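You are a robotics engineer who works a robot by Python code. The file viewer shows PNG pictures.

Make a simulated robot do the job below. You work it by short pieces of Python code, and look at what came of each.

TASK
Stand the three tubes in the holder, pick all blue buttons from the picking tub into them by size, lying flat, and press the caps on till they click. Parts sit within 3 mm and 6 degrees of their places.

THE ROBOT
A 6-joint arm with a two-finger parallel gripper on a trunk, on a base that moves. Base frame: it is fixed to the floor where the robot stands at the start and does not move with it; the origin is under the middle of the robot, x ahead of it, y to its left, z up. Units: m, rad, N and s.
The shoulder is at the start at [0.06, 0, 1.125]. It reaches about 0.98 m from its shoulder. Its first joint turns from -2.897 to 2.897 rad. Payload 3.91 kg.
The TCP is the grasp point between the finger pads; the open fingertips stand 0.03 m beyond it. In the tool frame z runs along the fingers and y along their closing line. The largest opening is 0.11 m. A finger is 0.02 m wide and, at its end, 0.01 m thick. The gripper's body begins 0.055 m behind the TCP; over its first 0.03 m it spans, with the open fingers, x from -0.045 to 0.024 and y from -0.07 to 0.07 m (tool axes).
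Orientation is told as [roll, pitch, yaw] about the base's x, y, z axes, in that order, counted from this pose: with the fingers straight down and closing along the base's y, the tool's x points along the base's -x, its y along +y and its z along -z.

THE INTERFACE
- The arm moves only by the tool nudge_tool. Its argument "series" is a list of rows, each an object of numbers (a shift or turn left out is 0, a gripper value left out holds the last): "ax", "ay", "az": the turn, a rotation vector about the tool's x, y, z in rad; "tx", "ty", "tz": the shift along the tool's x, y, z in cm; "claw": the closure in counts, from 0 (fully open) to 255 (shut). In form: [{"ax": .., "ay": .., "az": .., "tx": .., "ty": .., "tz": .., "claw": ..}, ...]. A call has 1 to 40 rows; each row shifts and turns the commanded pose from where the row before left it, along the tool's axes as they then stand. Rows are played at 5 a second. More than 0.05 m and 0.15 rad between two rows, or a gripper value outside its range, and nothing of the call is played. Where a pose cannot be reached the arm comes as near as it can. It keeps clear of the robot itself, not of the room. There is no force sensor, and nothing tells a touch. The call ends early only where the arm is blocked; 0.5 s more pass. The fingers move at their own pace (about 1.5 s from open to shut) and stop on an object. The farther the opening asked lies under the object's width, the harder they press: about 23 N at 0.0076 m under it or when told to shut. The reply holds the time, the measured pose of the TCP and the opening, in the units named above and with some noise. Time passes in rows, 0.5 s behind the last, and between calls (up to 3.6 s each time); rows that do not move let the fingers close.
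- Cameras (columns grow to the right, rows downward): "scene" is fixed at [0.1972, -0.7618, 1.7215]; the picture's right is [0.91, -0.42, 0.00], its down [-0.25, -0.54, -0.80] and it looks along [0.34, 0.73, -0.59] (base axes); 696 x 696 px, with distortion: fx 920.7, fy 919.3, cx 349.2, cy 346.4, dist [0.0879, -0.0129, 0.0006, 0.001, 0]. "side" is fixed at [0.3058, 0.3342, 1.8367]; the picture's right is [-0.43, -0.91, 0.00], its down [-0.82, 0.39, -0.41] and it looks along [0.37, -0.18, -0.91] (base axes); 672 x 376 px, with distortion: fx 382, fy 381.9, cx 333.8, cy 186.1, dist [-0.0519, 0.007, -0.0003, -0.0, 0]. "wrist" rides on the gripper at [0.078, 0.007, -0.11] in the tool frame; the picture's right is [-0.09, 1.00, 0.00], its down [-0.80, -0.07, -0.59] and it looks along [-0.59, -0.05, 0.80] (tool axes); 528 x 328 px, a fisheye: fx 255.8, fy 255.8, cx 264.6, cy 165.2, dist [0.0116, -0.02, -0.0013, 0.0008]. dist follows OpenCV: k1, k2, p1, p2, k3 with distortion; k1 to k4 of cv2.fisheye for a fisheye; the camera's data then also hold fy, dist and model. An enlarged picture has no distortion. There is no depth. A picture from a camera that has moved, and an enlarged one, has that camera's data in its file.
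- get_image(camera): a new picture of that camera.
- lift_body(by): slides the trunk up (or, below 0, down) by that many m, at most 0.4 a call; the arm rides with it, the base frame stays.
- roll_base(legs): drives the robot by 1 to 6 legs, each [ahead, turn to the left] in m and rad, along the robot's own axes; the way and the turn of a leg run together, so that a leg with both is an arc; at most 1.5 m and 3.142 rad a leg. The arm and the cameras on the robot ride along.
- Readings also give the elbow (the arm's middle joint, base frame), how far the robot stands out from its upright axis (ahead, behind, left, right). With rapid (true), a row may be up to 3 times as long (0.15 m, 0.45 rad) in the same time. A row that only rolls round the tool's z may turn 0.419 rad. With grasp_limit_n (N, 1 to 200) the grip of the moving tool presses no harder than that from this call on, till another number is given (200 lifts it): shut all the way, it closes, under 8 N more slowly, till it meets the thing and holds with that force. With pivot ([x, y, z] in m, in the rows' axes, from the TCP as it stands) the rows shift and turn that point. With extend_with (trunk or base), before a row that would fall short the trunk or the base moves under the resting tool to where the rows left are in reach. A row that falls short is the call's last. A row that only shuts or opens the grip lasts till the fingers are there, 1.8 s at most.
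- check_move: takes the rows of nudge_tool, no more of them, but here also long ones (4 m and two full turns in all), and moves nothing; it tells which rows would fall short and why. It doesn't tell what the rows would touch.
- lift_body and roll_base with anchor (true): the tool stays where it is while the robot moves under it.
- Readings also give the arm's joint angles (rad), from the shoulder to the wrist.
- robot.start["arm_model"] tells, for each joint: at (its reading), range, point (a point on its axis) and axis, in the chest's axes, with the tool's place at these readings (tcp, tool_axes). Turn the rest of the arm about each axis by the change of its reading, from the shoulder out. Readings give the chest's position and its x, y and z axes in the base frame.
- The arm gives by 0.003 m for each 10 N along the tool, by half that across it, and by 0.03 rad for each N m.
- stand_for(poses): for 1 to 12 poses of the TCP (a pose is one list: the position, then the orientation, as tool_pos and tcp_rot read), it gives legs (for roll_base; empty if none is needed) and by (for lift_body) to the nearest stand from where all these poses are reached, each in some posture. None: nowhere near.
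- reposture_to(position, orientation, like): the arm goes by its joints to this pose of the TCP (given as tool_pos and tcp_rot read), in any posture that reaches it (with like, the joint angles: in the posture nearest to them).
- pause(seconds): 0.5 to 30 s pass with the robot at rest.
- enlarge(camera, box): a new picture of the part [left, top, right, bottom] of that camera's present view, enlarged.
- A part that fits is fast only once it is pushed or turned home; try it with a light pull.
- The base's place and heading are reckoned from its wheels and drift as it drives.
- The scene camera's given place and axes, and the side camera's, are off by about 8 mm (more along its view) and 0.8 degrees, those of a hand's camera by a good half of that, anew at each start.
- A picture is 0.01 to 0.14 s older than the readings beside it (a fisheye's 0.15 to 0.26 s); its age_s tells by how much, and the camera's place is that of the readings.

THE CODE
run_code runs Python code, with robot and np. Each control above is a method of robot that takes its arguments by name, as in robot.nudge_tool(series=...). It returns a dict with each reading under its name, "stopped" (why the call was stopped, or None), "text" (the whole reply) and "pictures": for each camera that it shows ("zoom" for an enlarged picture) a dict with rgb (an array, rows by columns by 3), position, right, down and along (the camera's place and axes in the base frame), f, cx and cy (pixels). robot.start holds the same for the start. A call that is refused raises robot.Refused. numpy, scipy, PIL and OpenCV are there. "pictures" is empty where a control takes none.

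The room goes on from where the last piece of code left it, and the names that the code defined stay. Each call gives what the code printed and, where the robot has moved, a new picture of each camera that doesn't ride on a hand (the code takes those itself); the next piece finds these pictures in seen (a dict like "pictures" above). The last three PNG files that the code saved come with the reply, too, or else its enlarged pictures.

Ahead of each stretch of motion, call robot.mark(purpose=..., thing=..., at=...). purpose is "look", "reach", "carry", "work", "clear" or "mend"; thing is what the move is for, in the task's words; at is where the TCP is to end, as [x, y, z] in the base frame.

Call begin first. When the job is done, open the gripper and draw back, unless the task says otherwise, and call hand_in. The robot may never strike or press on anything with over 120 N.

Request:
begin()

```text
The code runs in /workdir/runs/start0.
time_s: 0.0
tool_pos: [0.4146, 0.1171, 1.1998]
tcp_rot: [0.0, -0.001, -0.002]
finger_gap: 0.1099
joint angles: [-0.321, -0.044, 0.0, 2.049, 0.0, 1.134, 0.321]
elbow: [0.0781, 0.007, 1.525]
trunk travel left (down, up): [-0.55, 0.06]
robot x, y, heading: [-0.0024, -0.0001, -0.002]
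stands out: [0.464, 0.26, 0.263, 0.263]
chest position: [-0.0, -0.0003, 1.125]
chest axes: [[1.0, 0.0, 0.0], [0.0, 1.0, 0.0], [0.0, 0.0, 1.0]]
at 0 s; pictures: scene, side
```

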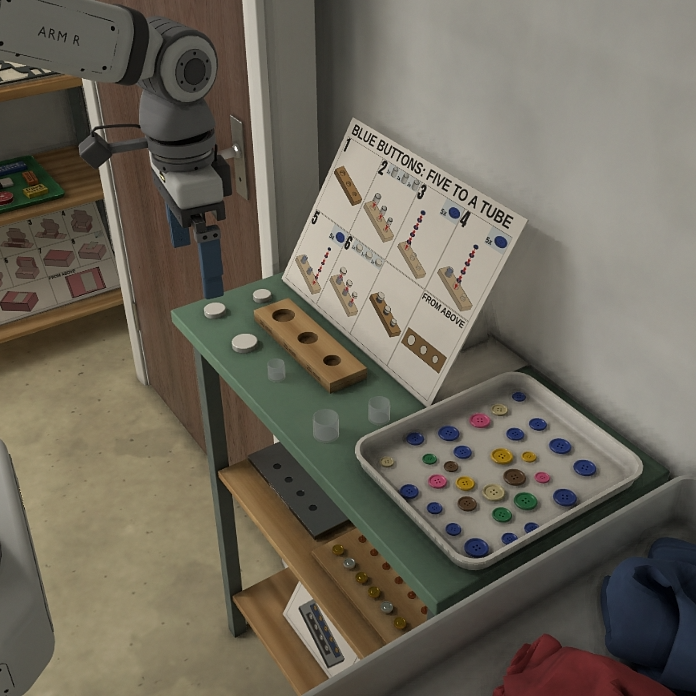

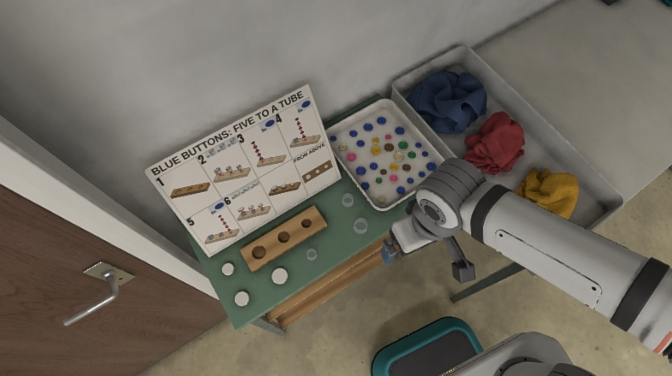

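```python
import json
print({k:(v if k not in('pictures',) else list(v.keys())) for k,v in robot.start.items()})
for c,p in robot.start['pictures'].items():
    print(c,{k:v for k,v in p.items() if k!='rgb'})
from PIL import Image
def save(p,name):
    Image.fromarray(np.asarray(p['rgb']).astype(np.uint8)).save(name)
r=robot.enlarge(camera='scene',box=[275,110,535,410]); z=r['pictures']['zoom']; save(z,'card.png'); print({k:v for k,v in z.items() if k!='rgb'},z['rgb'].shape)
r=robot.enlarge(camera='scene',box=[345,340,655,590]); z=r['pictures']['zoom']; save(z,'tub.png')
r=robot.enlarge(camera='scene',box=[180,260,420,460]); z=r['pictures']['zoom']; save(z,'tubes.png')
```

```text
{'stopped': None, 'text': 'time_s: 0.0\ntool_pos: [0.4146, 0.1171, 1.1998]\ntcp_rot: [0.0, -0.001, -0.002]\nfinger_gap: 0.1099\njoint angles: [-0.321, -0.044, 0.0, 2.049, 0.0, 1.134, 0.321]\nelbow: [0.0781, 0.007, 1.525]\ntrunk travel left (down, up): [-0.55, 0.06]\nrobot x, y, heading: [-0.0024, -0.0001, -0.002]\nstands out: [0.464, 0.26, 0.263, 0.263]\nchest position: [-0.0, -0.0003, 1.125]\nchest axes: [[1.0, 0.0, 0.0], [0.0, 1.0, 0.0], [0.0, 0.0, 1.0]]', 'time_s': 0.0, 'tool_pos': [0.4146, 0.1171, 1.1998], 'tcp_rot': [0.0, -0.001, -0.002], 'finger_gap': 0.1099, 'joint angles': [-0.321, -0.044, 0.0, 2.049, 0.0, 1.134, 0.321], 'elbow': [0.0781, 0.007, 1.525], 'trunk travel left (down, up)': [-0.55, 0.06], 'robot x, y, heading': [-0.0024, -0.0001, -0.002], 'stands out': [0.464, 0.26, 0.263, 0.263], 'chest position': [-0.0, -0.0003, 1.125], 'chest axes': [[1.0, 0.0, 0.0], [0.0, 1.0, 0.0], [0.0, 0.0, 1.0]], 'pictures': ['scene', 'wrist', 'side'], 'arm_model': {'at': [-0.32132, -0.04276, 0.0, 2.04937, 0.0, 1.13499, 0.32132], 'range': [[-2.86234, 2.86234], [-1.46608, 2.05949], [0.0, 0.0], [0.03491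, 2.56563], [-2.86234, 2.86234], [-2.00713, 2.00713], [-3.00197, 3.00197]], 'point': [[0.06, 0.0, -0.1598], [0.0599, 0.0, 0.0002], [0.0551, -0.0017, 0.12], [0.0795, 0.0065, 0.4014], [0.1965, 0.0454, 0.3857], [0.4129, 0.1174, 0.2795], [0.4129, 0.1174, 0.2095]], 'axis': [[0.0, 0.0, -1.0], [-0.3158, 0.9488, 0.0], [0.0, 0.0, 0.0], [-0.3158, 0.9488, 0.0], [0.8602, 0.2863, -0.4221], [-0.3158, 0.9488, 0.0], [0.0001, 0.0, -1.0]], 'slides': [False, False, False, False, False, False, False], 'tcp': [0.4129, 0.1174, 0.0745], 'tool_axes': [[-1.0, 0.0, -0.0001], [0.0, 1.0, 0.0], [0.0001, 0.0, -1.0]]}}
scene {'position': array([ 0.1972, -0.7618,  1.7215]), 'right': array([ 0.9053, -0.4247,  0.    ]), 'down': array([-0.2524, -0.538 , -0.8043]), 'along': array([ 0.3416,  0.7281, -0.5942]), 'f': 920.7, 'cx': 349.2, 'cy': 346.4, 'fy': 919.3, 'dist': array([ 0.0879, -0.0129,  0.0006,  0.001 ,  0.    ]), 'model': 'radial', 'age_s': 0.111}
wrist {'position': array([0.3337, 0.1233, 1.309 ]), 'right': array([8.650e-02, 9.962e-01, 6.000e-04]), 'down': array([ 0.8017, -0.0699,  0.5937]), 'along': array([ 0.5915, -0.0509, -0.8047]), 'f': 255.8, 'cx': 264.6, 'cy': 165.2, 'fy': 255.8, 'dist': array([ 0.0116, -0.02  , -0.0013,  0.0008]), 'model': 'fisheye', 'age_s': 0.245}
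side {'position': array([0.3058, 0.3342, 1.8367]), 'right': array([-0.4252, -0.9051,  0.    ]), 'down': array([-0.8246,  0.3873, -0.4124]), 'along': array([ 0.3733, -0.1753, -0.911 ]), 'f': 382.0, 'cx': 333.8, 'cy': 186.1, 'fy': 381.9, 'dist': array([-0.0519,  0.007 , -0.0003, -0.    ,  0.    ]), 'model': 'radial', 'age_s': 0.115}
{'position': array([ 0.1972, -0.7618,  1.7215]), 'right': array([ 0.9053, -0.4247,  0.    ]), 'down': array([-0.2524, -0.538 , -0.8043]), 'along': array([ 0.3416,  0.7281, -0.5942]), 'f': 2142.9, 'cx': 219.0, 'cy': 547.8, 'age_s': 0.111} (696, 696, 3)
at 0 s; pictures: card.png, tub.png, tubes.png
```

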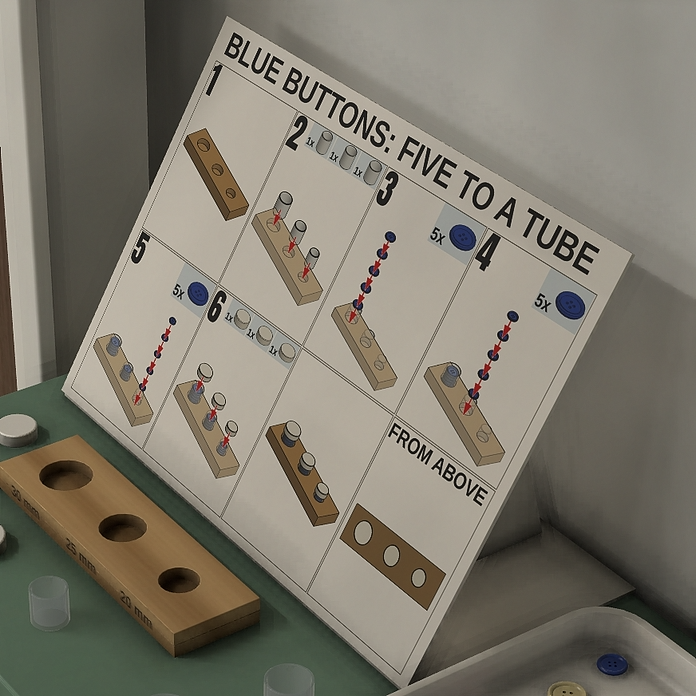

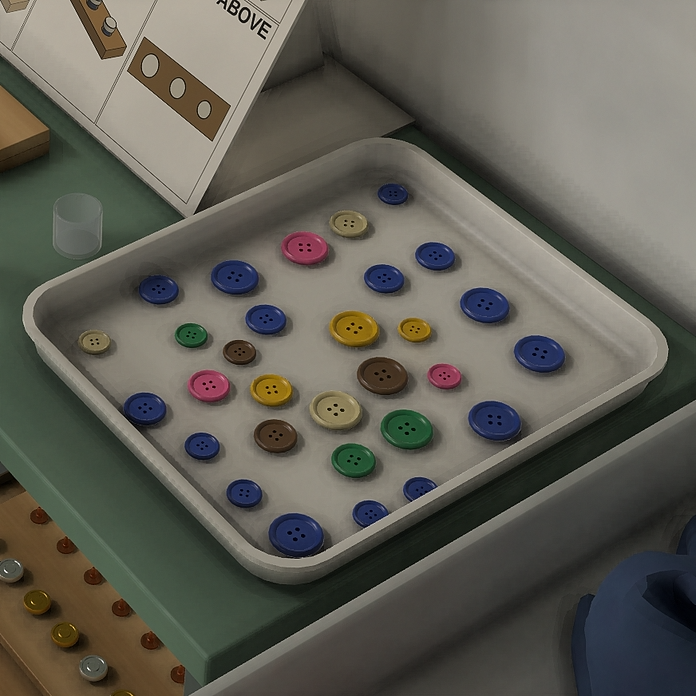

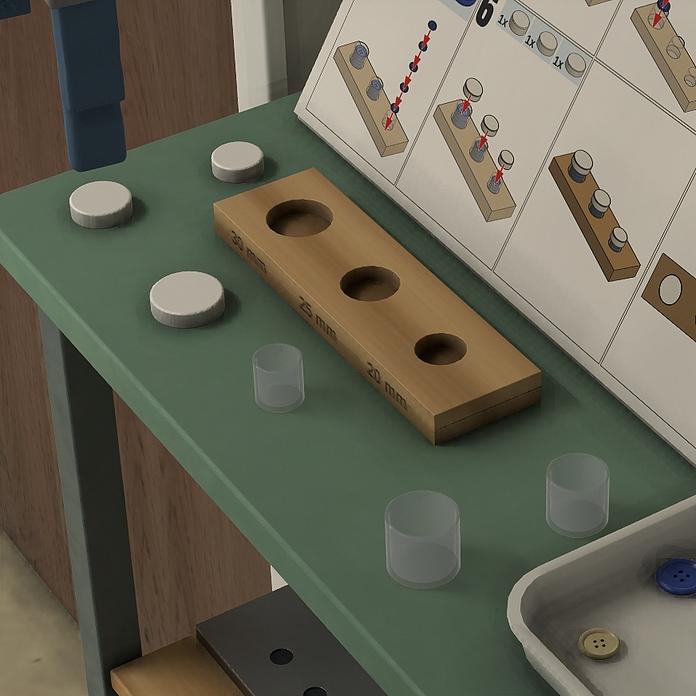

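```python
r=robot.enlarge(camera='side',box=[200,170,380,340]); z=r['pictures']['zoom']; save(z,'s_tubes.png'); S_tubes=z; print({k:v for k,v in z.items() if k!='rgb'},z['rgb'].shape)
r=robot.enlarge(camera='side',box=[320,90,450,220]); z=r['pictures']['zoom']; save(z,'s_tub.png'); S_tub=z
r=robot.get_image(camera='wrist'); W0=r['pictures']['wrist']; 
Image.fromarray(W0['rgb']).resize((1056,656),Image.LANCZOS).save('w0.png')
print(r['text'])
```

```text
{'position': array([0.3058, 0.3342, 1.8367]), 'right': array([-0.4252, -0.9051,  0.    ]), 'down': array([-0.8246,  0.3873, -0.4124]), 'along': array([ 0.3733, -0.1753, -0.911 ]), 'f': 835.8, 'cx': 433.4, 'cy': 35.4, 'age_s': 0.115} (378, 672, 3)
taken
at 0 s; pictures: s_tubes.png, s_tub.png, w0.png
```

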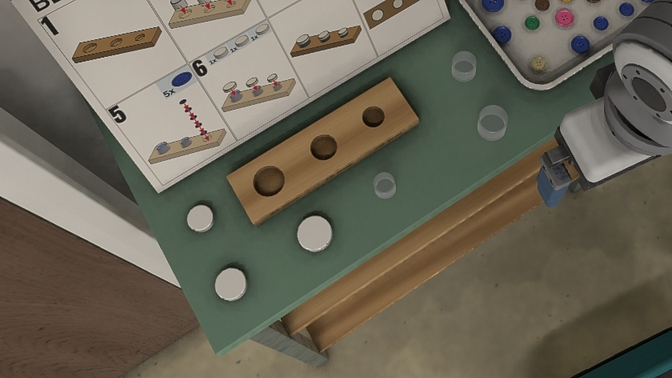

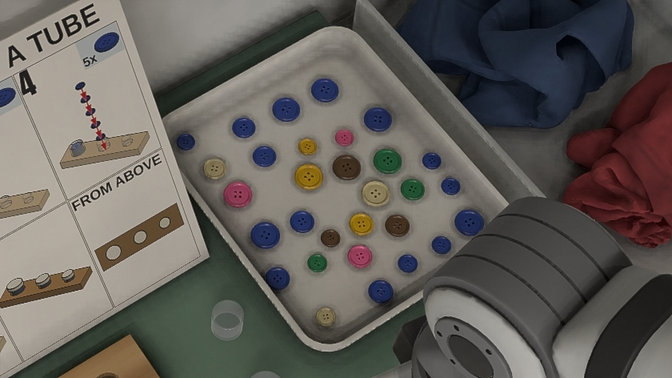

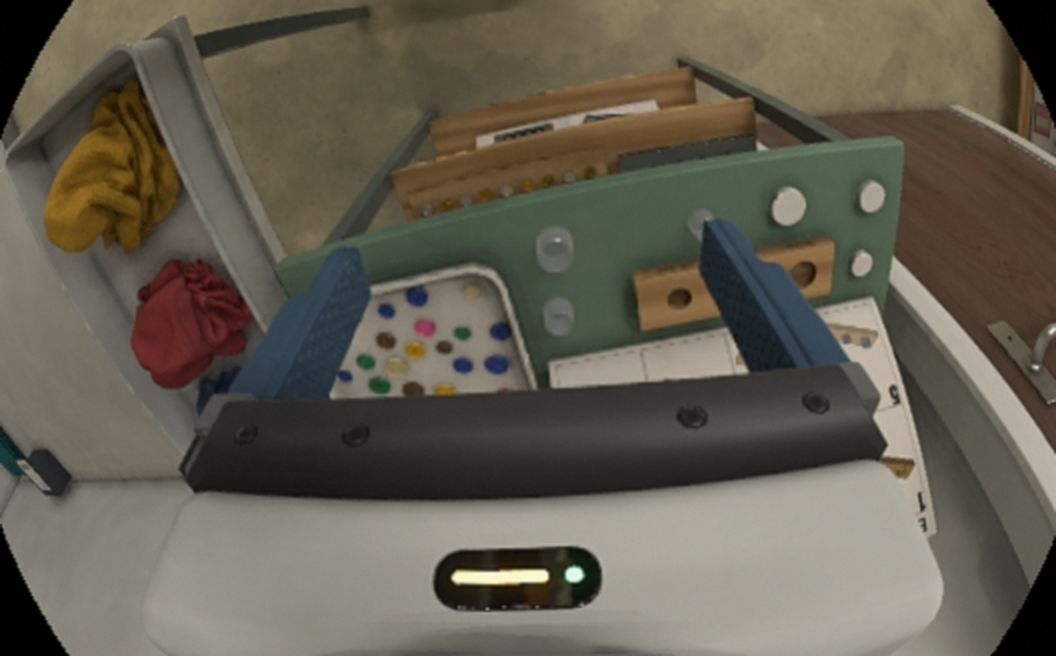

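```python
import cv2, pickle
from scipy.spatial.transform import Rotation as Rot
from scipy.optimize import least_squares
def camR(p): return np.array([p['right'],p['down'],p['along']],float)
def orth(R):
    u,s,vt=np.linalg.svd(R); return u@vt
def proj(p,X):
    X=np.atleast_2d(np.array(X,float)); R=orth(camR(p)); Y=(X-np.array(p['position']))@R.T
    fx=p['f']; fy=p.get('fy',fx); m=p.get('model')
    x=Y[:,0]/Y[:,2]; y=Y[:,1]/Y[:,2]
    if m=='fisheye':
        rr=np.hypot(Y[:,0],Y[:,1]); th=np.arctan2(rr,Y[:,2]); k=p['dist']
        thd=th*(1+k[0]*th**2+k[1]*th**4+k[2]*th**6+k[3]*th**8)
        x=Y[:,0]/np.maximum(rr,1e-12)*thd; y=Y[:,1]/np.maximum(rr,1e-12)*thd
    elif m=='radial':
        k1,k2,p1,p2,k3=p['dist']; r2=x*x+y*y; d=1+k1*r2+k2*r2**2+k3*r2**3
        x,y=x*d+2*p1*x*y+p2*(r2+2*x*x), y*d+p1*(r2+2*y*y)+2*p2*x*y
    return np.c_[fx*x+p['cx'],fy*y+p['cy']]
def ray(p,uv):
    uv=np.atleast_2d(np.array(uv,float)); fx=p['f']; fy=p.get('fy',fx); m=p.get('model')
    x=(uv[:,0]-p['cx'])/fx; y=(uv[:,1]-p['cy'])/fy
    if m=='fisheye':
        thd=np.hypot(x,y); th=thd.copy(); k=p['dist']
        for _ in range(20): th=thd/(1+k[0]*th**2+k[1]*th**4+k[2]*th**6+k[3]*th**8)
        s=np.sin(th)/np.maximum(thd,1e-12); D=np.c_[x*s,y*s,np.cos(th)]
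    else:
        if m=='radial':
            k1,k2,p1,p2,k3=p['dist']; xd,yd=x.copy(),y.copy()
            for _ in range(20):
                r2=x*x+y*y; d=1+k1*r2+k2*r2**2+k3*r2**3
                x,y=(xd-(2*p1*x*y+p2*(r2+2*x*x)))/d,(yd-(p1*(r2+2*y*y)+2*p2*x*y))/d
        D=np.c_[x,y,np.ones_like(x)]
    D=D@orth(camR(p)); return D/np.linalg.norm(D,axis=1)[:,None]
def onz(p,uv,z):
    D=ray(p,uv); o=np.array(p['position']); t=(z-o[2])/D[:,2]; return o+D*t[:,None]
def tri(obs):
    A=np.zeros((3,3)); b=np.zeros(3)
    for p,uv in obs:
        d=ray(p,uv)[0]; M=np.eye(3)-np.outer(d,d); A+=M; b+=M@np.array(p['position'])
    X=np.linalg.solve(A,b)
    res=[np.linalg.norm(np.cross(X-np.array(p['position']),ray(p,uv)[0])) for p,uv in obs]
    return X,res
def zoom(cam,box): return robot.enlarge(camera=cam,box=[int(round(b)) for b in box])['pictures']['zoom']
SC=robot.start['pictures']['scene']; SD=robot.start['pictures']['side']
for n,a,b in [('capM',(214,310),(241,298)),('capS',(262,294.5),(228,269)),('capL',(244.5,341.5),(279.5,275)),('hole30',(283,315),(259,252)),('hole20',(331.5,360),(305.5,223.5)),('yellowbig',(502,456),(375.5,151)),('pinkbig',(480,420),(352,157))]:
    print(n,tri([(SC,a),(SD,b)]))
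Z={}
Z['sc_hold']=zoom('scene',[250,285,375,410]); save(Z['sc_hold'],'a.png')
Z['sc_caps']=zoom('scene',[185,265,301,381]); save(Z['sc_caps'],'b.png')
Z['sc_tubes']=zoom('scene',[295,355,411,471]); save(Z['sc_tubes'],'c.png')
```

```text
capM (array([0.53079374, 0.48643321, 0.85622712]), [np.float64(0.002935625066471966), np.float64(0.002935625066471881)])
capS (array([0.6157144 , 0.49155843, 0.85918294]), [np.float64(0.005450097331376031), np.float64(0.005450097331375935)])
capL (array([0.5439801 , 0.37681095, 0.8589872 ]), [np.float64(0.003986557290722808), np.float64(0.00398655729072295)])
hole30 (array([0.61939086, 0.40205733, 0.87161223]), [np.float64(0.004924778490816982), np.float64(0.004924778490816976)])
hole20 (array([0.64168587, 0.26175174, 0.86842651]), [np.float64(0.005896889538413119), np.float64(0.005896889538413195)])
yellowbig (array([ 0.76755657, -0.01691451,  0.8544409 ]), [np.float64(0.008016805936799975), np.float64(0.008016805936800497)])
pinkbig (array([0.77755716, 0.05590724, 0.85764584]), [np.float64(0.008102026208584835), np.float64(0.008102026208584967)])
at 0 s; pictures: a.png, b.png, c.png
```

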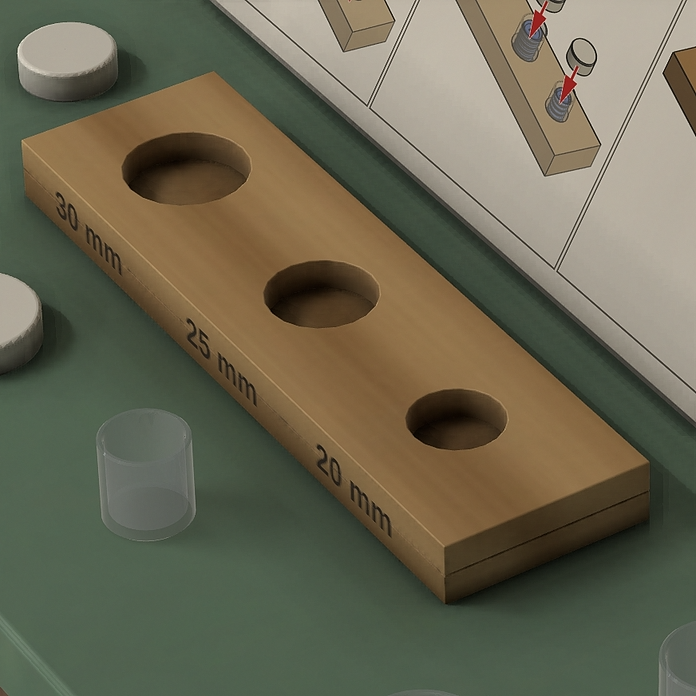

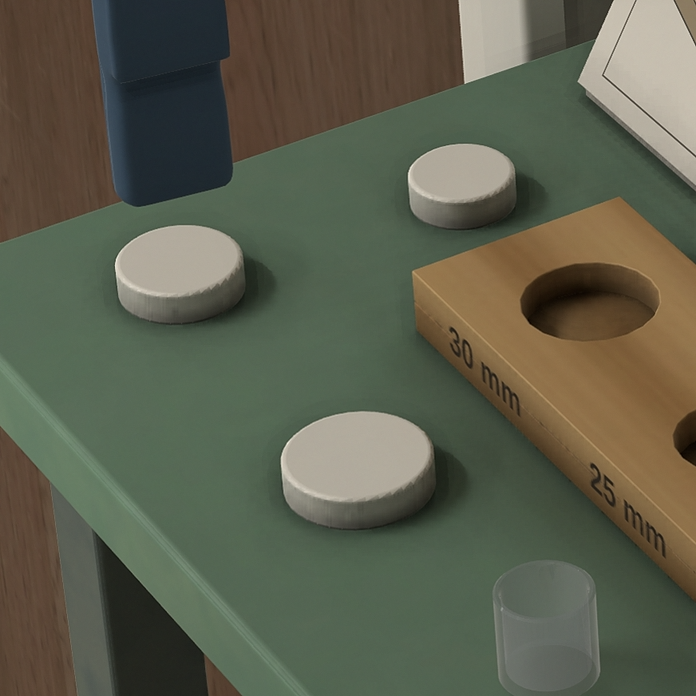

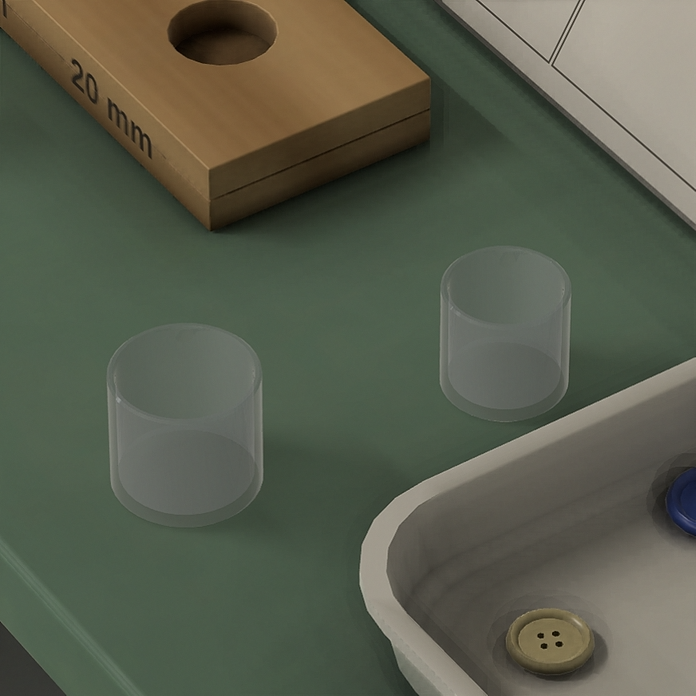

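```python
for i,(x,y) in enumerate([(370,400),(450,380),(500,410),(385,460),(440,460),(500,455)]):
    Z['sc_tub%d'%i]=zoom('scene',[x,y,x+116,y+116])
for i,(x,y) in enumerate([(330,108),(330,145)]):
    Z['sd_tub%d'%i]=zoom('side',[x,y,x+112,y+63])
Z['sd_hold']=zoom('side',[228,203,340,275]); Z['sd_caps']=zoom('side',[205,250,317,313]); Z['sd_tubes']=zoom('side',[285,190,397,265])
save(Z['sd_hold'],'a.png');save(Z['sd_caps'],'b.png');save(Z['sd_tubes'],'c.png')
for k,z in Z.items(): print(k,z['f'],z['cx'],z['cy'],z['rgb'].shape)
```

```text
sc_hold 5122.5 551.8 341.9 (696, 696, 3)
sc_caps 5521.1 983.7 488.4 (696, 696, 3)
sc_tubes 5525.0 325.2 -51.7 (696, 696, 3)
sc_tub0 5536.4 -124.6 -322.2 (696, 696, 3)
sc_tub1 5532.6 -601.4 -200.9 (696, 696, 3)
sc_tub2 5544.1 -899.5 -380.3 (696, 696, 3)
sc_tub3 5544.1 -214.3 -681.2 (696, 696, 3)
sc_tub4 5555.6 -543.9 -682.1 (696, 696, 3)
sc_tub5 5555.6 -900.8 -650.3 (696, 696, 3)
sd_tub0 2272.3 23.4 467.4 (378, 672, 3)
sd_tub1 2278.5 22.9 246.3 (378, 672, 3)
sd_hold 1984.9 596.5 -88.0 (378, 672, 3)
sd_caps 2236.0 766.5 -374.7 (378, 672, 3)
sd_tubes 1914.7 299.5 -19.5 (378, 672, 3)
at 0 s; pictures: a.png, b.png, c.png
```

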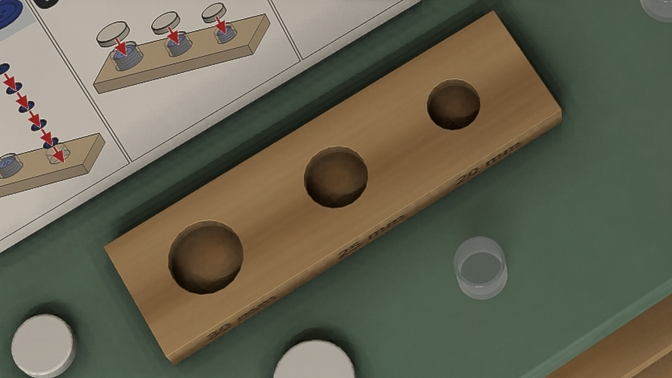

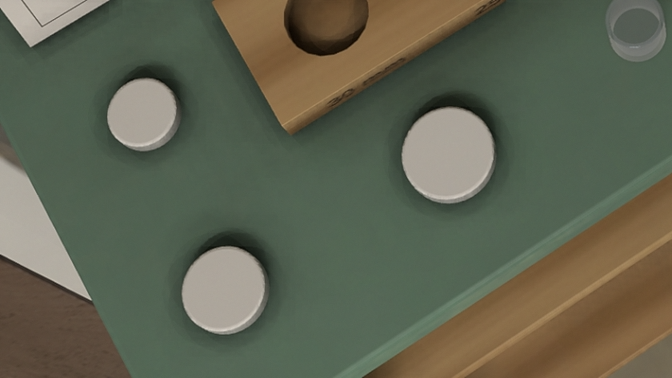

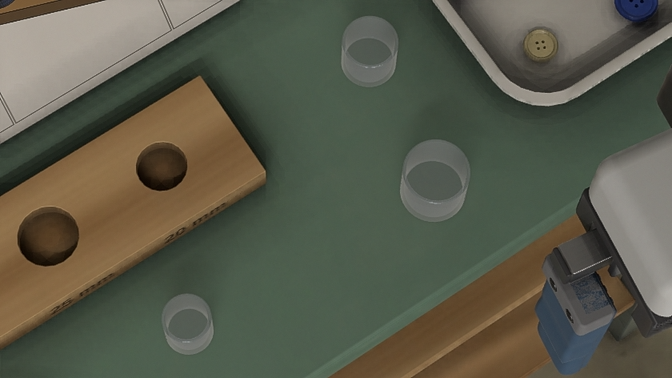

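```python
Image.fromarray(np.vstack([Z['sd_tub0']['rgb'],Z['sd_tub1']['rgb']])).save('a.png')
Image.fromarray(np.hstack([Z['sc_tub%d'%i]['rgb'] for i in (0,1,2)])).save('b.png')
Image.fromarray(np.hstack([Z['sc_tub%d'%i]['rgb'] for i in (3,4,5)])).save('c.png')
```

```text
at 0 s; pictures: a.png
```

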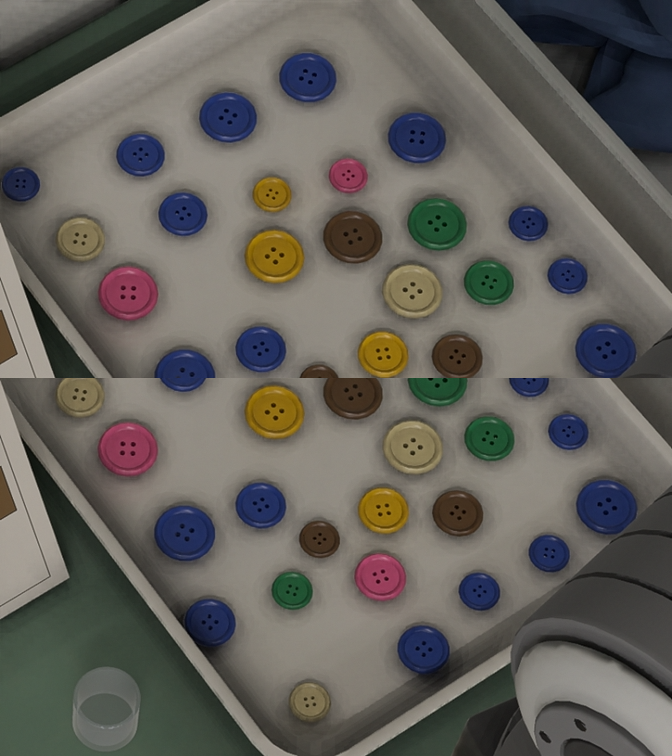

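View /workdir/runs/start0/b.png

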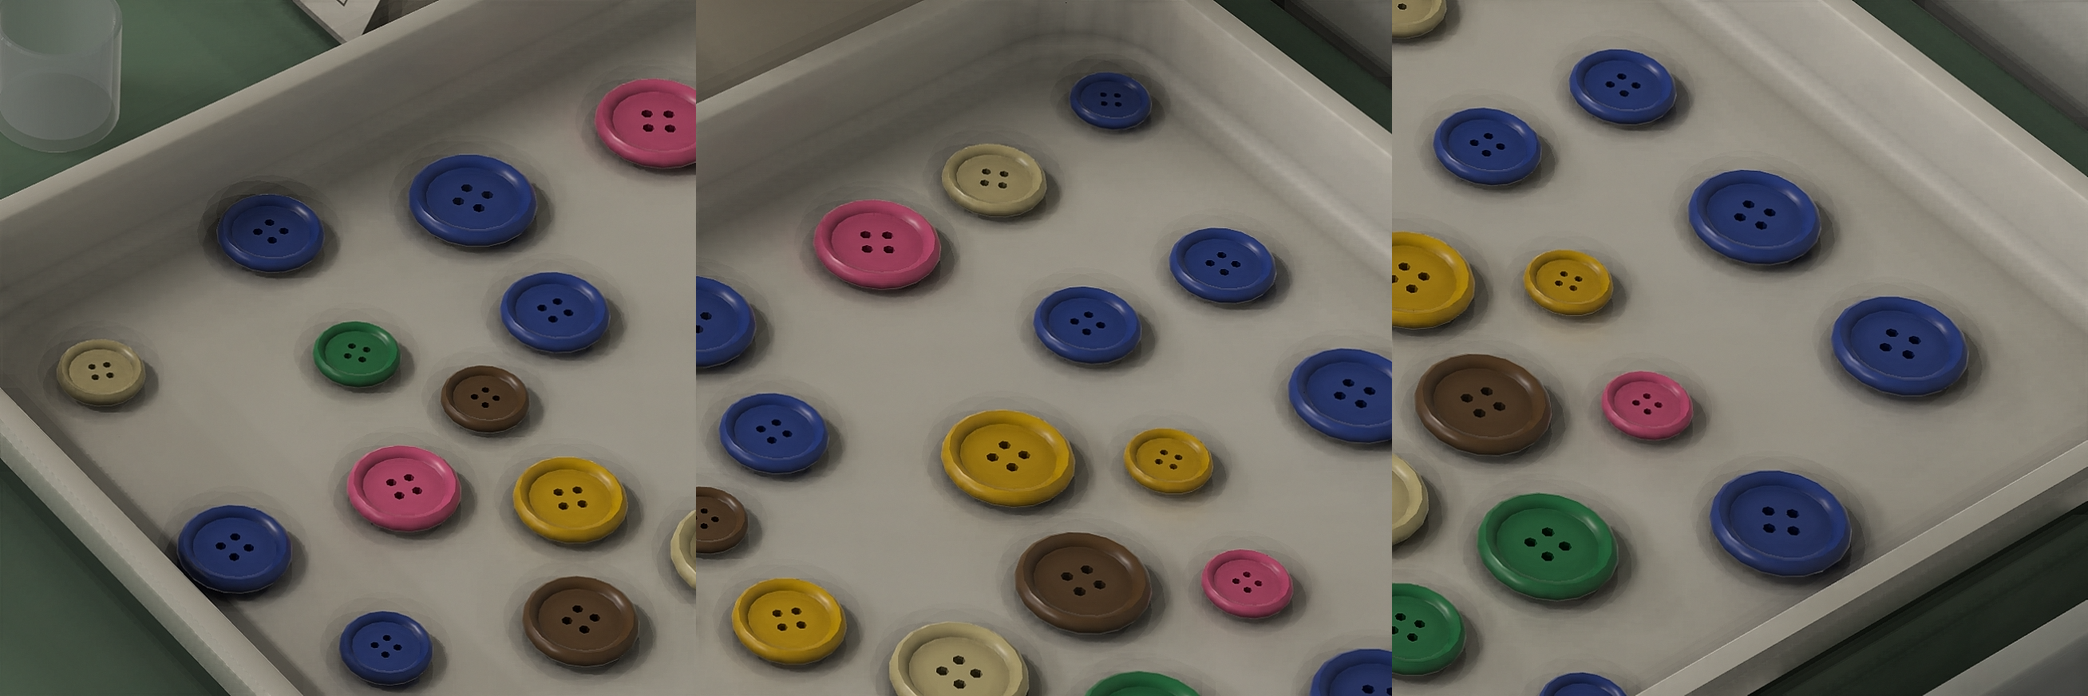

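View /workdir/runs/start0/c.png

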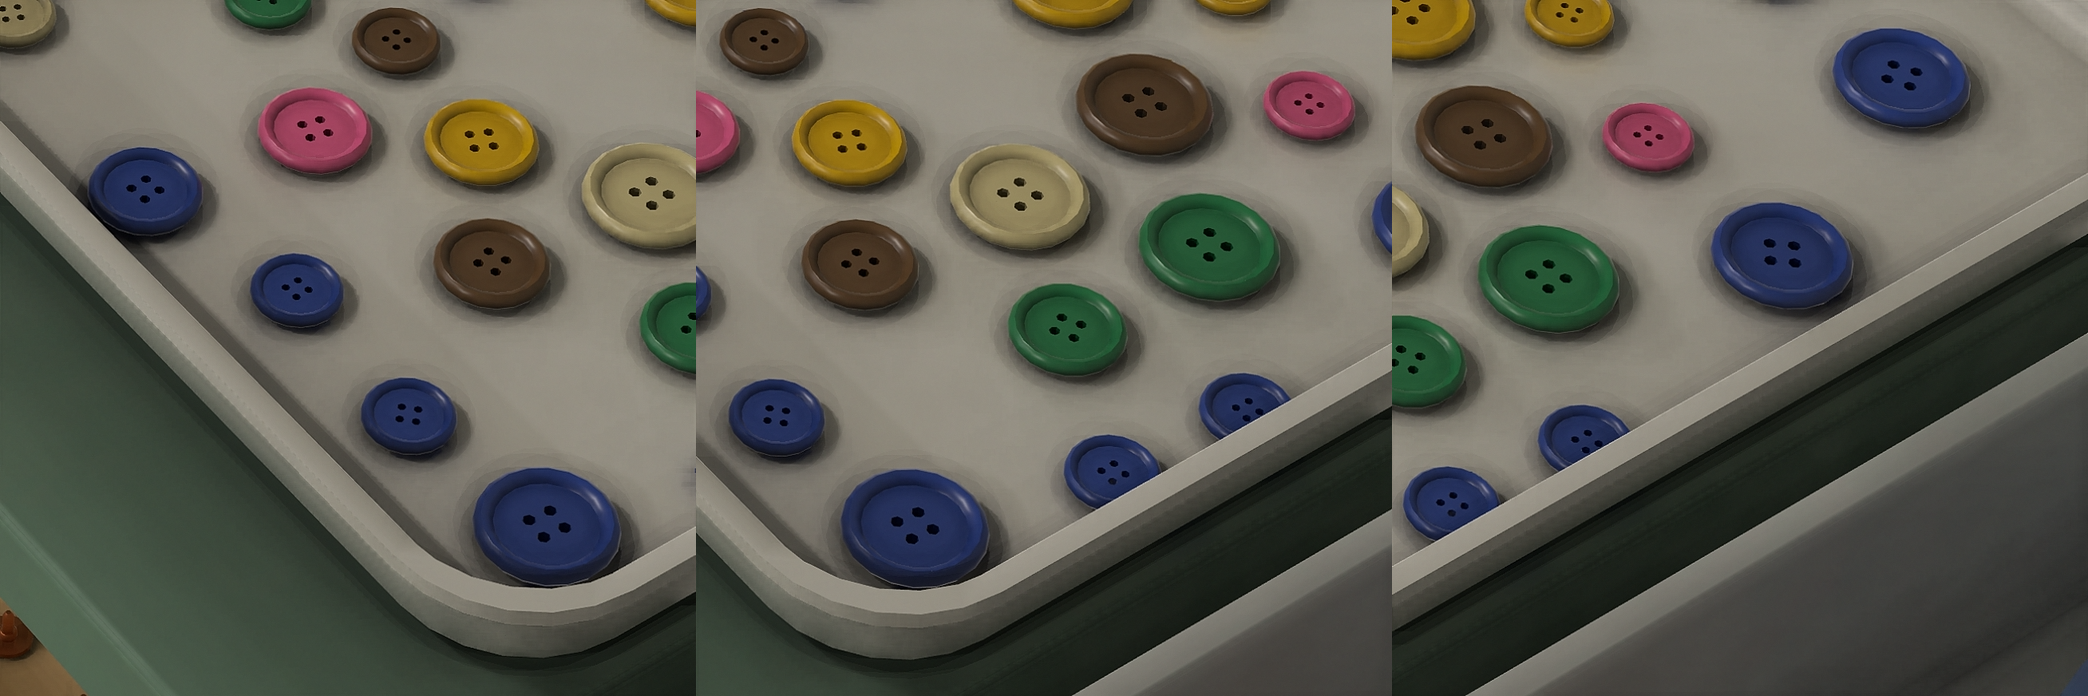

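```python
for i in range(4):
    r=robot.get_image(camera='wrist'); p=r['pictures']['wrist']; print(list(r.keys()),p['position'],p['along'],p['right'])
Z['w0_a']=zoom('wrist',[165,125,275,205]); Z['w0_b']=zoom('wrist',[250,95,360,175]); Z['w0_c']=zoom('wrist',[340,80,460,170])
for k,n in zip(('w0_a','w0_b','w0_c'),'abc'):
    z=Z[k]; print({a:b for a,b in z.items() if a!='rgb'},z['rgb'].shape); save(z,n+'.png')
print([m for m in dir(robot) if not m.startswith('_')])
```

```text
['stopped', 'text', 'taken', 'pictures'] [0.3337 0.1233 1.309 ] [ 0.5915 -0.0509 -0.8047] [8.650e-02 9.962e-01 6.000e-04]
['stopped', 'text', 'taken', 'pictures'] [0.3337 0.1233 1.309 ] [ 0.5915 -0.0509 -0.8047] [8.650e-02 9.962e-01 6.000e-04]
['stopped', 'text', 'taken', 'pictures'] [0.3337 0.1233 1.309 ] [ 0.5915 -0.0509 -0.8047] [8.650e-02 9.962e-01 6.000e-04]
['stopped', 'text', 'taken', 'pictures'] [0.3337 0.1233 1.309 ] [ 0.5915 -0.0509 -0.8047] [8.650e-02 9.962e-01 6.000e-04]
{'position': array([0.3337, 0.1233, 1.309 ]), 'right': array([8.650e-02, 9.962e-01, 6.000e-04]), 'down': array([ 0.8017, -0.0699,  0.5937]), 'along': array([ 0.5915, -0.0509, -0.8047]), 'f': 1161.3, 'cx': 479.9, 'cy': 265.0, 'age_s': 0.245} (528, 528, 3)
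{'position': array([0.3337, 0.1233, 1.309 ]), 'right': array([8.650e-02, 9.962e-01, 6.000e-04]), 'down': array([ 0.8017, -0.0699,  0.5937]), 'along': array([ 0.5915, -0.0509, -0.8047]), 'f': 1146.9, 'cx': 67.2, 'cy': 410.2, 'age_s': 0.245} (528, 528, 3)
{'position': array([0.3337, 0.1233, 1.309 ]), 'right': array([8.650e-02, 9.962e-01, 6.000e-04]), 'down': array([ 0.8017, -0.0699,  0.5937]), 'along': array([ 0.5915, -0.0509, -0.8047]), 'f': 744.9, 'cx': -226.4, 'cy': 419.4, 'age_s': 0.245} (528, 528, 3)
['Refused', 'start']
at 0 s; pictures: a.png, b.png, c.png
```

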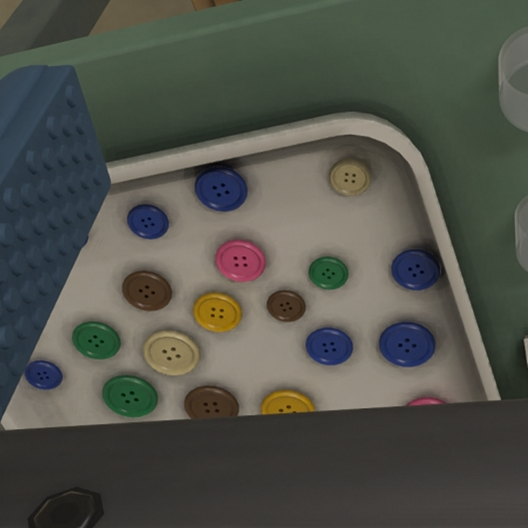

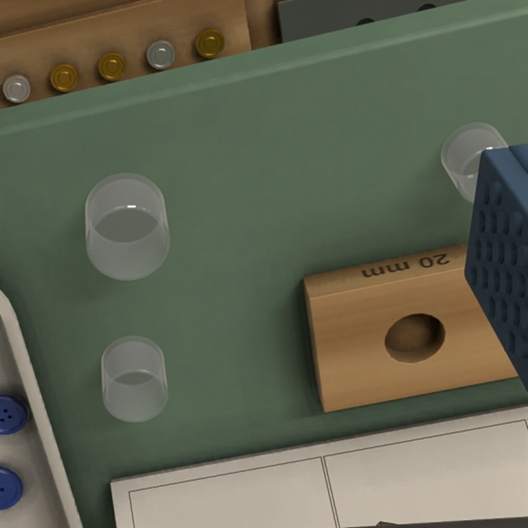

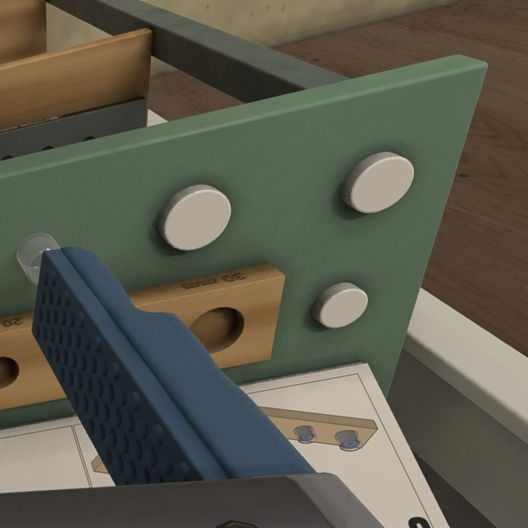

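```python
from scipy import ndimage as ndi
def gray(p): return np.asarray(p['rgb']).astype(float).mean(2)
def btn_center(p,uv,rpx):
    # centroid of the four dark holes
    im=np.asarray(p['rgb']).astype(float).max(2); im=ndi.gaussian_filter(im,0.6)
    u,v=uv
    for it in range(4):
        yy,xx=np.mgrid[0:im.shape[0],0:im.shape[1]]
        X=onz(p,[u,v],0.855)[0]
        a=proj(p,[X+[0.001,0,0],X+[0,0.001,0]])-[u,v]; Mi=np.linalg.inv(a.T)
        d=np.stack([xx-u,yy-v],-1)@Mi.T; rr=np.hypot(d[...,0],d[...,1])
        m=rr<rpx
        med=np.percentile(im[m],65); w=np.clip(med*0.82-im,0,None)*m
        lab,n=ndi.label(w>0)
        if n>=4:
            s=ndi.sum(w,lab,range(1,n+1)); idx=np.argsort(-s)[:4]+1
            c=np.array(ndi.center_of_mass(w,lab,idx)); v,u=c.mean(0); ok=np.sort(s)[-4]>0.25*s.max()
        else:
            v,u=ndi.center_of_mass(w); ok=False
    return np.array([u,v]),ok
DIA=dict(L=0.030,M=0.025,S=0.020)
def size_of(n): return n[0] if n[0] in 'LMS' else n[-1]
raw={'sd_tub0':dict(L1=(307,77),L2=(228,117),L3=(417,137),L4=(605,349),M1=(140,154),M2=(183,214),M3=(261,348),S1=(21,184),S2=(528,223),S3=(568,275),beigeM=(80,238),pinkL=(128,292),yelS=(272,193),pinkS=(348,175),yelL=(274,255),brownL=(352,236),greenL=(437,223),beigeL=(412,290),greenM=(489,282),yelM=(383,354),brownM=(457,356)),
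'sd_tub1':dict(L5=(185,154),M4=(210,244),M5=(423,271),S4=(549,175),S5=(479,213),brownS=(319,160),pinkM=(380,199),greenS=(292,212),beigeS=(310,323)),
'sc_tub0':dict(M4=(270,231),L5=(473,198),M3=(555,310),beigeS=(101,371),greenS=(356,352),brownS=(485,397),pinkM=(403,487),yelM=(570,498),M5=(234,547),S5=(385,646),brownM=(580,619)),
'sc_tub1':dict(S1=(415,100),beigeM=(298,178),pinkL=(181,242),M1=(527,263),M2=(391,323),yelL=(312,456),yelS=(472,459),brownL=(387,580),pinkS=(551,582)),
'sc_tub2':dict(L2=(362,215),L1=(508,343),L3=(389,521),greenL=(155,544)),
'sc_tub3':dict(S4=(409,414),L4=(547,524)),
'sc_tub4':dict(beigeL=(323,194),greenM=(371,327),S3=(417,470)),
'w0_a':dict(M5=(221,189),S5=(148,222),beigeS=(350,178),pinkM=(240,261),greenS=(328,273),M4=(416,271),brownM=(147,292),yelM=(217,313),brownS=(286,306),M3=(329,347),L5=(407,345),greenM=(96,341),beigeL=(171,353),S2=(44,375),greenL=(130,397),brownL=(211,407))}
OBS=[] # (picture key, landmark, uv, sigma px)
for k,d in raw.items():
    for n,uv in d.items():
        c,ok=btn_center(Z[k],uv,DIA[size_of(n)]*1000*0.25)
        if not ok or np.linalg.norm(c-uv)>2.5: print(k,n,uv,c.round(1),ok)
        OBS.append((k,n,c,0.4 if ok else 1.0))
def samp(im,uv): return ndi.map_coordinates(im,[uv[...,1],uv[...,0]],order=1,mode='nearest')
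def fitcirc(P):
    c=P.mean(0); r=np.linalg.norm(P-c,axis=1).mean()
    s=least_squares(lambda q:(np.linalg.norm(P-q[:2],axis=1)-q[2])*1000,[c[0],c[1],r],loss='cauchy',f_scale=0.15)
    return s.x,np.median(np.abs(s.fun))
def circ_edge(p,X,r,w=0.002,arc=None,sign=0,chan=None,iters=2,sm=0.8):
    im=np.asarray(p['rgb']).astype(float)
    ims=[ndi.gaussian_filter(im[...,i],sm) for i in range(3)] if chan is None else [ndi.gaussian_filter(im@np.array(chan,float),sm)]
    X=np.array(X,float)
    for it in range(iters):
        th=np.linspace(0,2*np.pi,120,endpoint=False) if arc is None else np.linspace(arc[0],arc[1],80)
        rs=r+np.linspace(-w,w,61)
        P=X+np.stack([np.cos(th)[:,None]*rs,np.sin(th)[:,None]*rs,0*th[:,None]*rs],-1)
        uv=proj(p,P.reshape(-1,3)).reshape(len(th),-1,2)
        H,W=im.shape[:2]; inside=((uv[...,0]>1)&(uv[...,0]<W-2)&(uv[...,1]>1)&(uv[...,1]<H-2)).all(1)
        G=[np.gradient(samp(i_,uv),axis=1) for i_ in ims]
        g=np.sqrt(sum(a*a for a in G)) if sign==0 else sign*sum(G)
        g=ndi.gaussian_filter1d(g,1.0,axis=1)
        j=g.argmax(1); E=P[np.arange(len(th)),j][inside&(j>0)&(j<60)]
        q,e=fitcirc(E[:,:2]); X=np.array([q[0],q[1],X[2]]); r=q[2]; w=max(w*0.5,0.0006)
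    return X,r,e,E
def draw(p,curves,name=None,scale=1):
    im=np.asarray(p['rgb']).astype(np.uint8).copy()
    if scale!=1: im=cv2.resize(im,None,fx=scale,fy=scale,interpolation=cv2.INTER_CUBIC)
    for C in curves:
        col=(255,0,0)
        if isinstance(C,tuple): C,col=C
        for u,v in (proj(p,C)+0.5)*scale-0.5:
            if 0<=u<im.shape[1]-1 and 0<=v<im.shape[0]-1: im[int(round(v)),int(round(u))]=col
    if name: Image.fromarray(im).save(name)
    return im
def circ(X,r,n=90):
    t=np.linspace(0,2*np.pi,n,endpoint=False); return np.array(X)+np.c_[r*np.cos(t),r*np.sin(t),0*t]
cr={'sc_hold':dict(hL=(187,168),hM=(322,294),hS=(457,419)),'sd_hold':dict(hL=(205,257),hM=(336,177),hS=(454,104)),'w0_b':dict(hS=(415,338))}
RH=dict(hL=.0195,hM=.0168,hS=.014)
ims=[]
for k,d in cr.items():
    cs=[]
    for n,uv in d.items():
        X,r,e,E=circ_edge(Z[k],onz(Z[k],uv,0.87)[0],RH[n],w=0.002,sign=1,iters=3); print(k,n,X.round(4),round(r*2000,2),round(e,3)); cs.append(circ(X,r))
        OBS.append((k,n,proj(Z[k],X)[0],0.4))
    ims.append(draw(Z[k],cs))
for im,n in zip(ims,'abc'): Image.fromarray(im).save(n+'.png')
```

```text
sd_tub1 M4 (210, 244) [204.5 245.7] True
sc_hold hL [0.626  0.4048 0.87  ] 37.69 0.09
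sc_hold hM [0.6373 0.3302 0.87  ] 32.72 0.073
sc_hold hS [0.6478 0.2606 0.87  ] 27.7 0.06
sd_hold hL [0.6145 0.4034 0.87  ] 37.0 0.091
sd_hold hM [0.6253 0.3295 0.87  ] 32.05 0.092
sd_hold hS [0.6353 0.2605 0.87  ] 27.14 0.081
w0_b hS [0.6296 0.2563 0.87  ] 26.81 0.093
at 0 s; pictures: a.png, b.png, c.png
```

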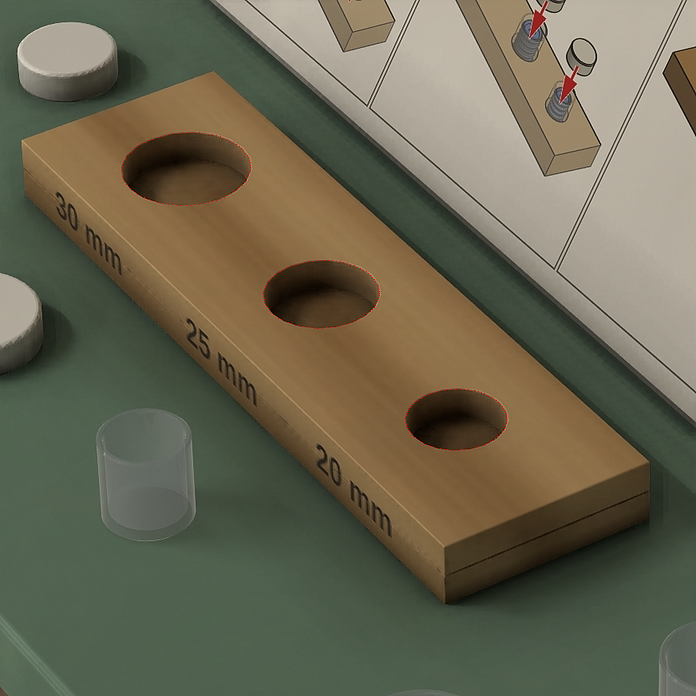

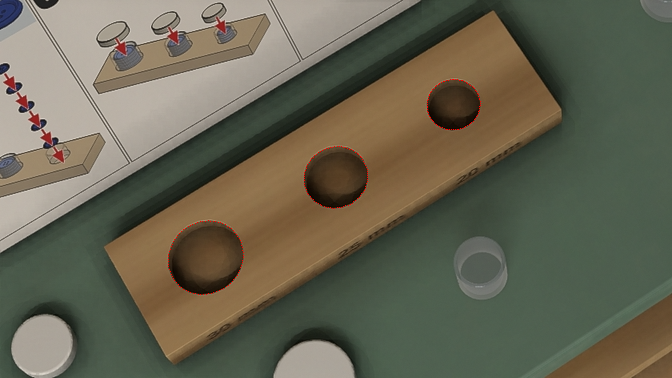

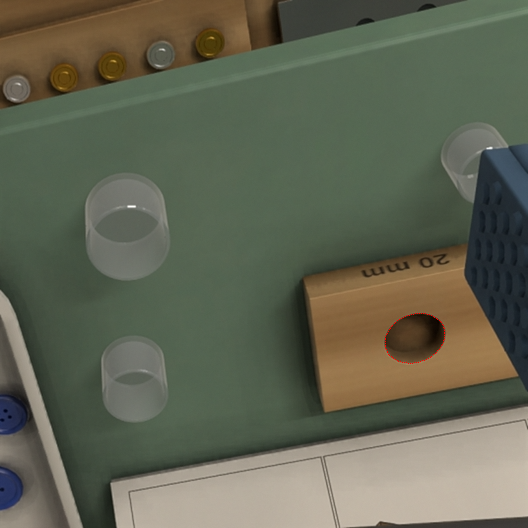

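```python
OBS=[o for o in OBS if not(o[0]=='sd_tub1' and o[1]=='M4')]+[('sd_tub1','M4',np.array([210.,244.]),1.0)]
man={'sc_hold':dict(cA=(212.5,71),cB=(22,141),cC=(444,547),cD=(649,462)),'sd_hold':dict(cA=(105,247),cD=(494,11),cC=(561.5,110)),'w0_b':dict(cC=(307,296),cD=(324,411)),'w0_c':dict(cA=(272,359),cB=(285,275))}
for k,d in man.items():
    for n,uv in d.items(): OBS.append((k,n,np.array(uv,float),1.0))
caps={'sc_caps':dict(capL=(358,455),capM=(180,260),capS=(462,172)),'sd_caps':dict(capL=(448,153),capM=(223,289),capS=(142,113)),'w0_c':dict(capL=(196,218),capM=(380,183),capS=(342,307))}
RC=dict(capL=.0195,capM=.017,capS=.0145); ims=[]
for k,d in caps.items():
    cs=[]
    for n,uv in d.items():
        X,r,e,E=circ_edge(Z[k],onz(Z[k],uv,0.86)[0],RC[n]-0.0005,w=0.0018,sign=-1,iters=3); print(k,n,X.round(4),round(r*2000,2),round(e,3)); cs.append(circ(X,r))
        OBS.append((k,n,proj(Z[k],X)[0],1.0))
    ims.append(draw(Z[k],cs))
for im,n in zip(ims,'abc'): Image.fromarray(im).save(n+'.png')
def camtype(k): return {'sc':'scene','sd':'side'}.get(k[:2],'wrist')
def corr(p,d):
    # d: shift (camera axes) and turn (camera axes)
    R=orth(camR(p)); q=dict(p); q['position']=np.array(p['position'])+d[:3]@R
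    R2=Rot.from_rotvec(d[3:6]).as_matrix().T@R; q['right'],q['down'],q['along']=R2; return q
names=sorted({o[1] for o in OBS})
def group(n):
    if n in('hL','hM','hS','cA','cB','cC','cD'): return 'hold'
    if n.startswith('cap'): return 'cap'
    return 'btn'+size_of(n)
def BA0():
    gs=sorted({group(n) for n in names}); z0={'hold':.87,'cap':.86}
    x0=np.zeros(18+len(gs)+2*len(names))
    for i,g in enumerate(gs): x0[18+i]=z0.get(g,.855)
    for i,n in enumerate(names):
        o=[o for o in OBS if o[1]==n][0]; x0[18+len(gs)+2*i:][:2]=onz(Z[o[0]],o[2],z0.get(group(n),.855))[0][:2]
    def un(x):
        C=dict(scene=x[:6],side=x[6:12],wrist=x[12:18]); L={n:np.r_[x[18+len(gs)+2*i:][:2],x[18+gs.index(group(n))]] for i,n in enumerate(names)}; return C,L
    keys=sorted({o[0] for o in OBS})
    def f(x):
        C,L=un(x); R=[]
        for k in keys:
            oo=[o for o in OBS if o[0]==k]; p=corr(Z[k],C[camtype(k)])
            R.append(((proj(p,[L[o[1]] for o in oo])-np.array([o[2] for o in oo]))/np.array([o[3] for o in oo])[:,None]).ravel())
        for c,s in(('scene',1),('side',1),('wrist',.55)): R+= [C[c][:3]/(s*np.array([.005,.005,.008])),C[c][3:]/(s*.008)]
        return np.concatenate(R)
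    s=least_squares(f,x0,loss='soft_l1',x_scale=0.001); C,L=un(s.x); return C,L,s
CAL,LM,s=BA0(); print(np.sqrt(np.mean(s.fun**2)))
for c in CAL: print(c,(CAL[c][:3]*1000).round(1),np.degrees(CAL[c][3:]).round(2))
for n in names: print(n,LM[n].round(4))
```

```text
sc_caps capL [0.5483 0.3774 0.86  ] 40.39 0.132
sc_caps capM [0.5349 0.4856 0.86  ] 35.44 0.122
sc_caps capS [0.6219 0.4938 0.86  ] 30.46 0.117
sd_caps capL [0.5378 0.3779 0.86  ] 39.78 0.089
sd_caps capM [0.5252 0.485  0.86  ] 34.88 0.077
sd_caps capS [0.611  0.4923 0.86  ] 29.85 0.086
w0_c capL [0.5323 0.3723 0.86  ] 39.37 0.126
w0_c capM [0.5193 0.4785 0.86  ] 34.61 0.151
w0_c capS [0.6041 0.4861 0.86  ] 29.59 0.169
0.3728703911410105
scene [-2.4  7.6  1. ] [-0.03 -0.17  0.11]
side [ 4.2  0.1 -3.5] [ 0.17 -0.28 -0.31]
wrist [1.4 1.9 0.5] [-0.29 -0.07 -0.01]
L1 [ 0.8543 -0.0835  0.8502]
L2 [ 0.8498 -0.0348  0.8502]
L3 [ 0.7981 -0.1172  0.8502]
L4 [ 0.6513 -0.1417  0.8502]
L5 [0.7253 0.052  0.8502]
M1 [0.8486 0.0158 0.8498]
M2 [0.8081 0.0118 0.8498]
M3 [0.7233 0.0113 0.8498]
M4 [0.6775 0.0624 0.8498]
M5 [ 0.6223 -0.0236  0.8498]
S1 [0.8588 0.0787 0.8494]
S2 [ 0.7303 -0.1438  0.8494]
S3 [ 0.6958 -0.1463  0.8494]
S4 [ 0.6414 -0.1036  0.8494]
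S5 [ 0.6379 -0.0628  0.8494]
beigeL [ 0.7204 -0.0717  0.8502]
beigeM [0.8166 0.0652 0.8498]
beigeS [0.6212 0.038  0.8494]
brownL [ 0.7601 -0.0596  0.8502]
brownM [ 0.679  -0.074   0.8498]
brownS [ 0.695  -0.0062  0.8494]
cA [0.6444 0.4485 0.8628]
cB [0.5794 0.438  0.8628]
cC [0.6138 0.2095 0.8628]
cD [0.6792 0.2195 0.8628]
capL [0.5407 0.3776 0.8523]
capM [0.5272 0.486  0.8523]
capS [0.6141 0.494  0.8523]
greenL [ 0.7489 -0.1016  0.8502]
greenM [ 0.7088 -0.1087  0.8498]
greenS [0.6761 0.0187 0.8494]
hL [0.618  0.404  0.8628]
hM [0.6294 0.3293 0.8628]
hS [0.6399 0.2595 0.8628]
pinkL [0.7786 0.0568 0.8502]
pinkM [ 0.6645 -0.0232  0.8498]
pinkS [ 0.7931 -0.0748  0.8494]
yelL [ 0.7668 -0.0188  0.8502]
yelM [ 0.6957 -0.0418  0.8498]
yelS [ 0.7996 -0.0345  0.8494]
at 0 s; pictures: a.png, b.png, c.png
```

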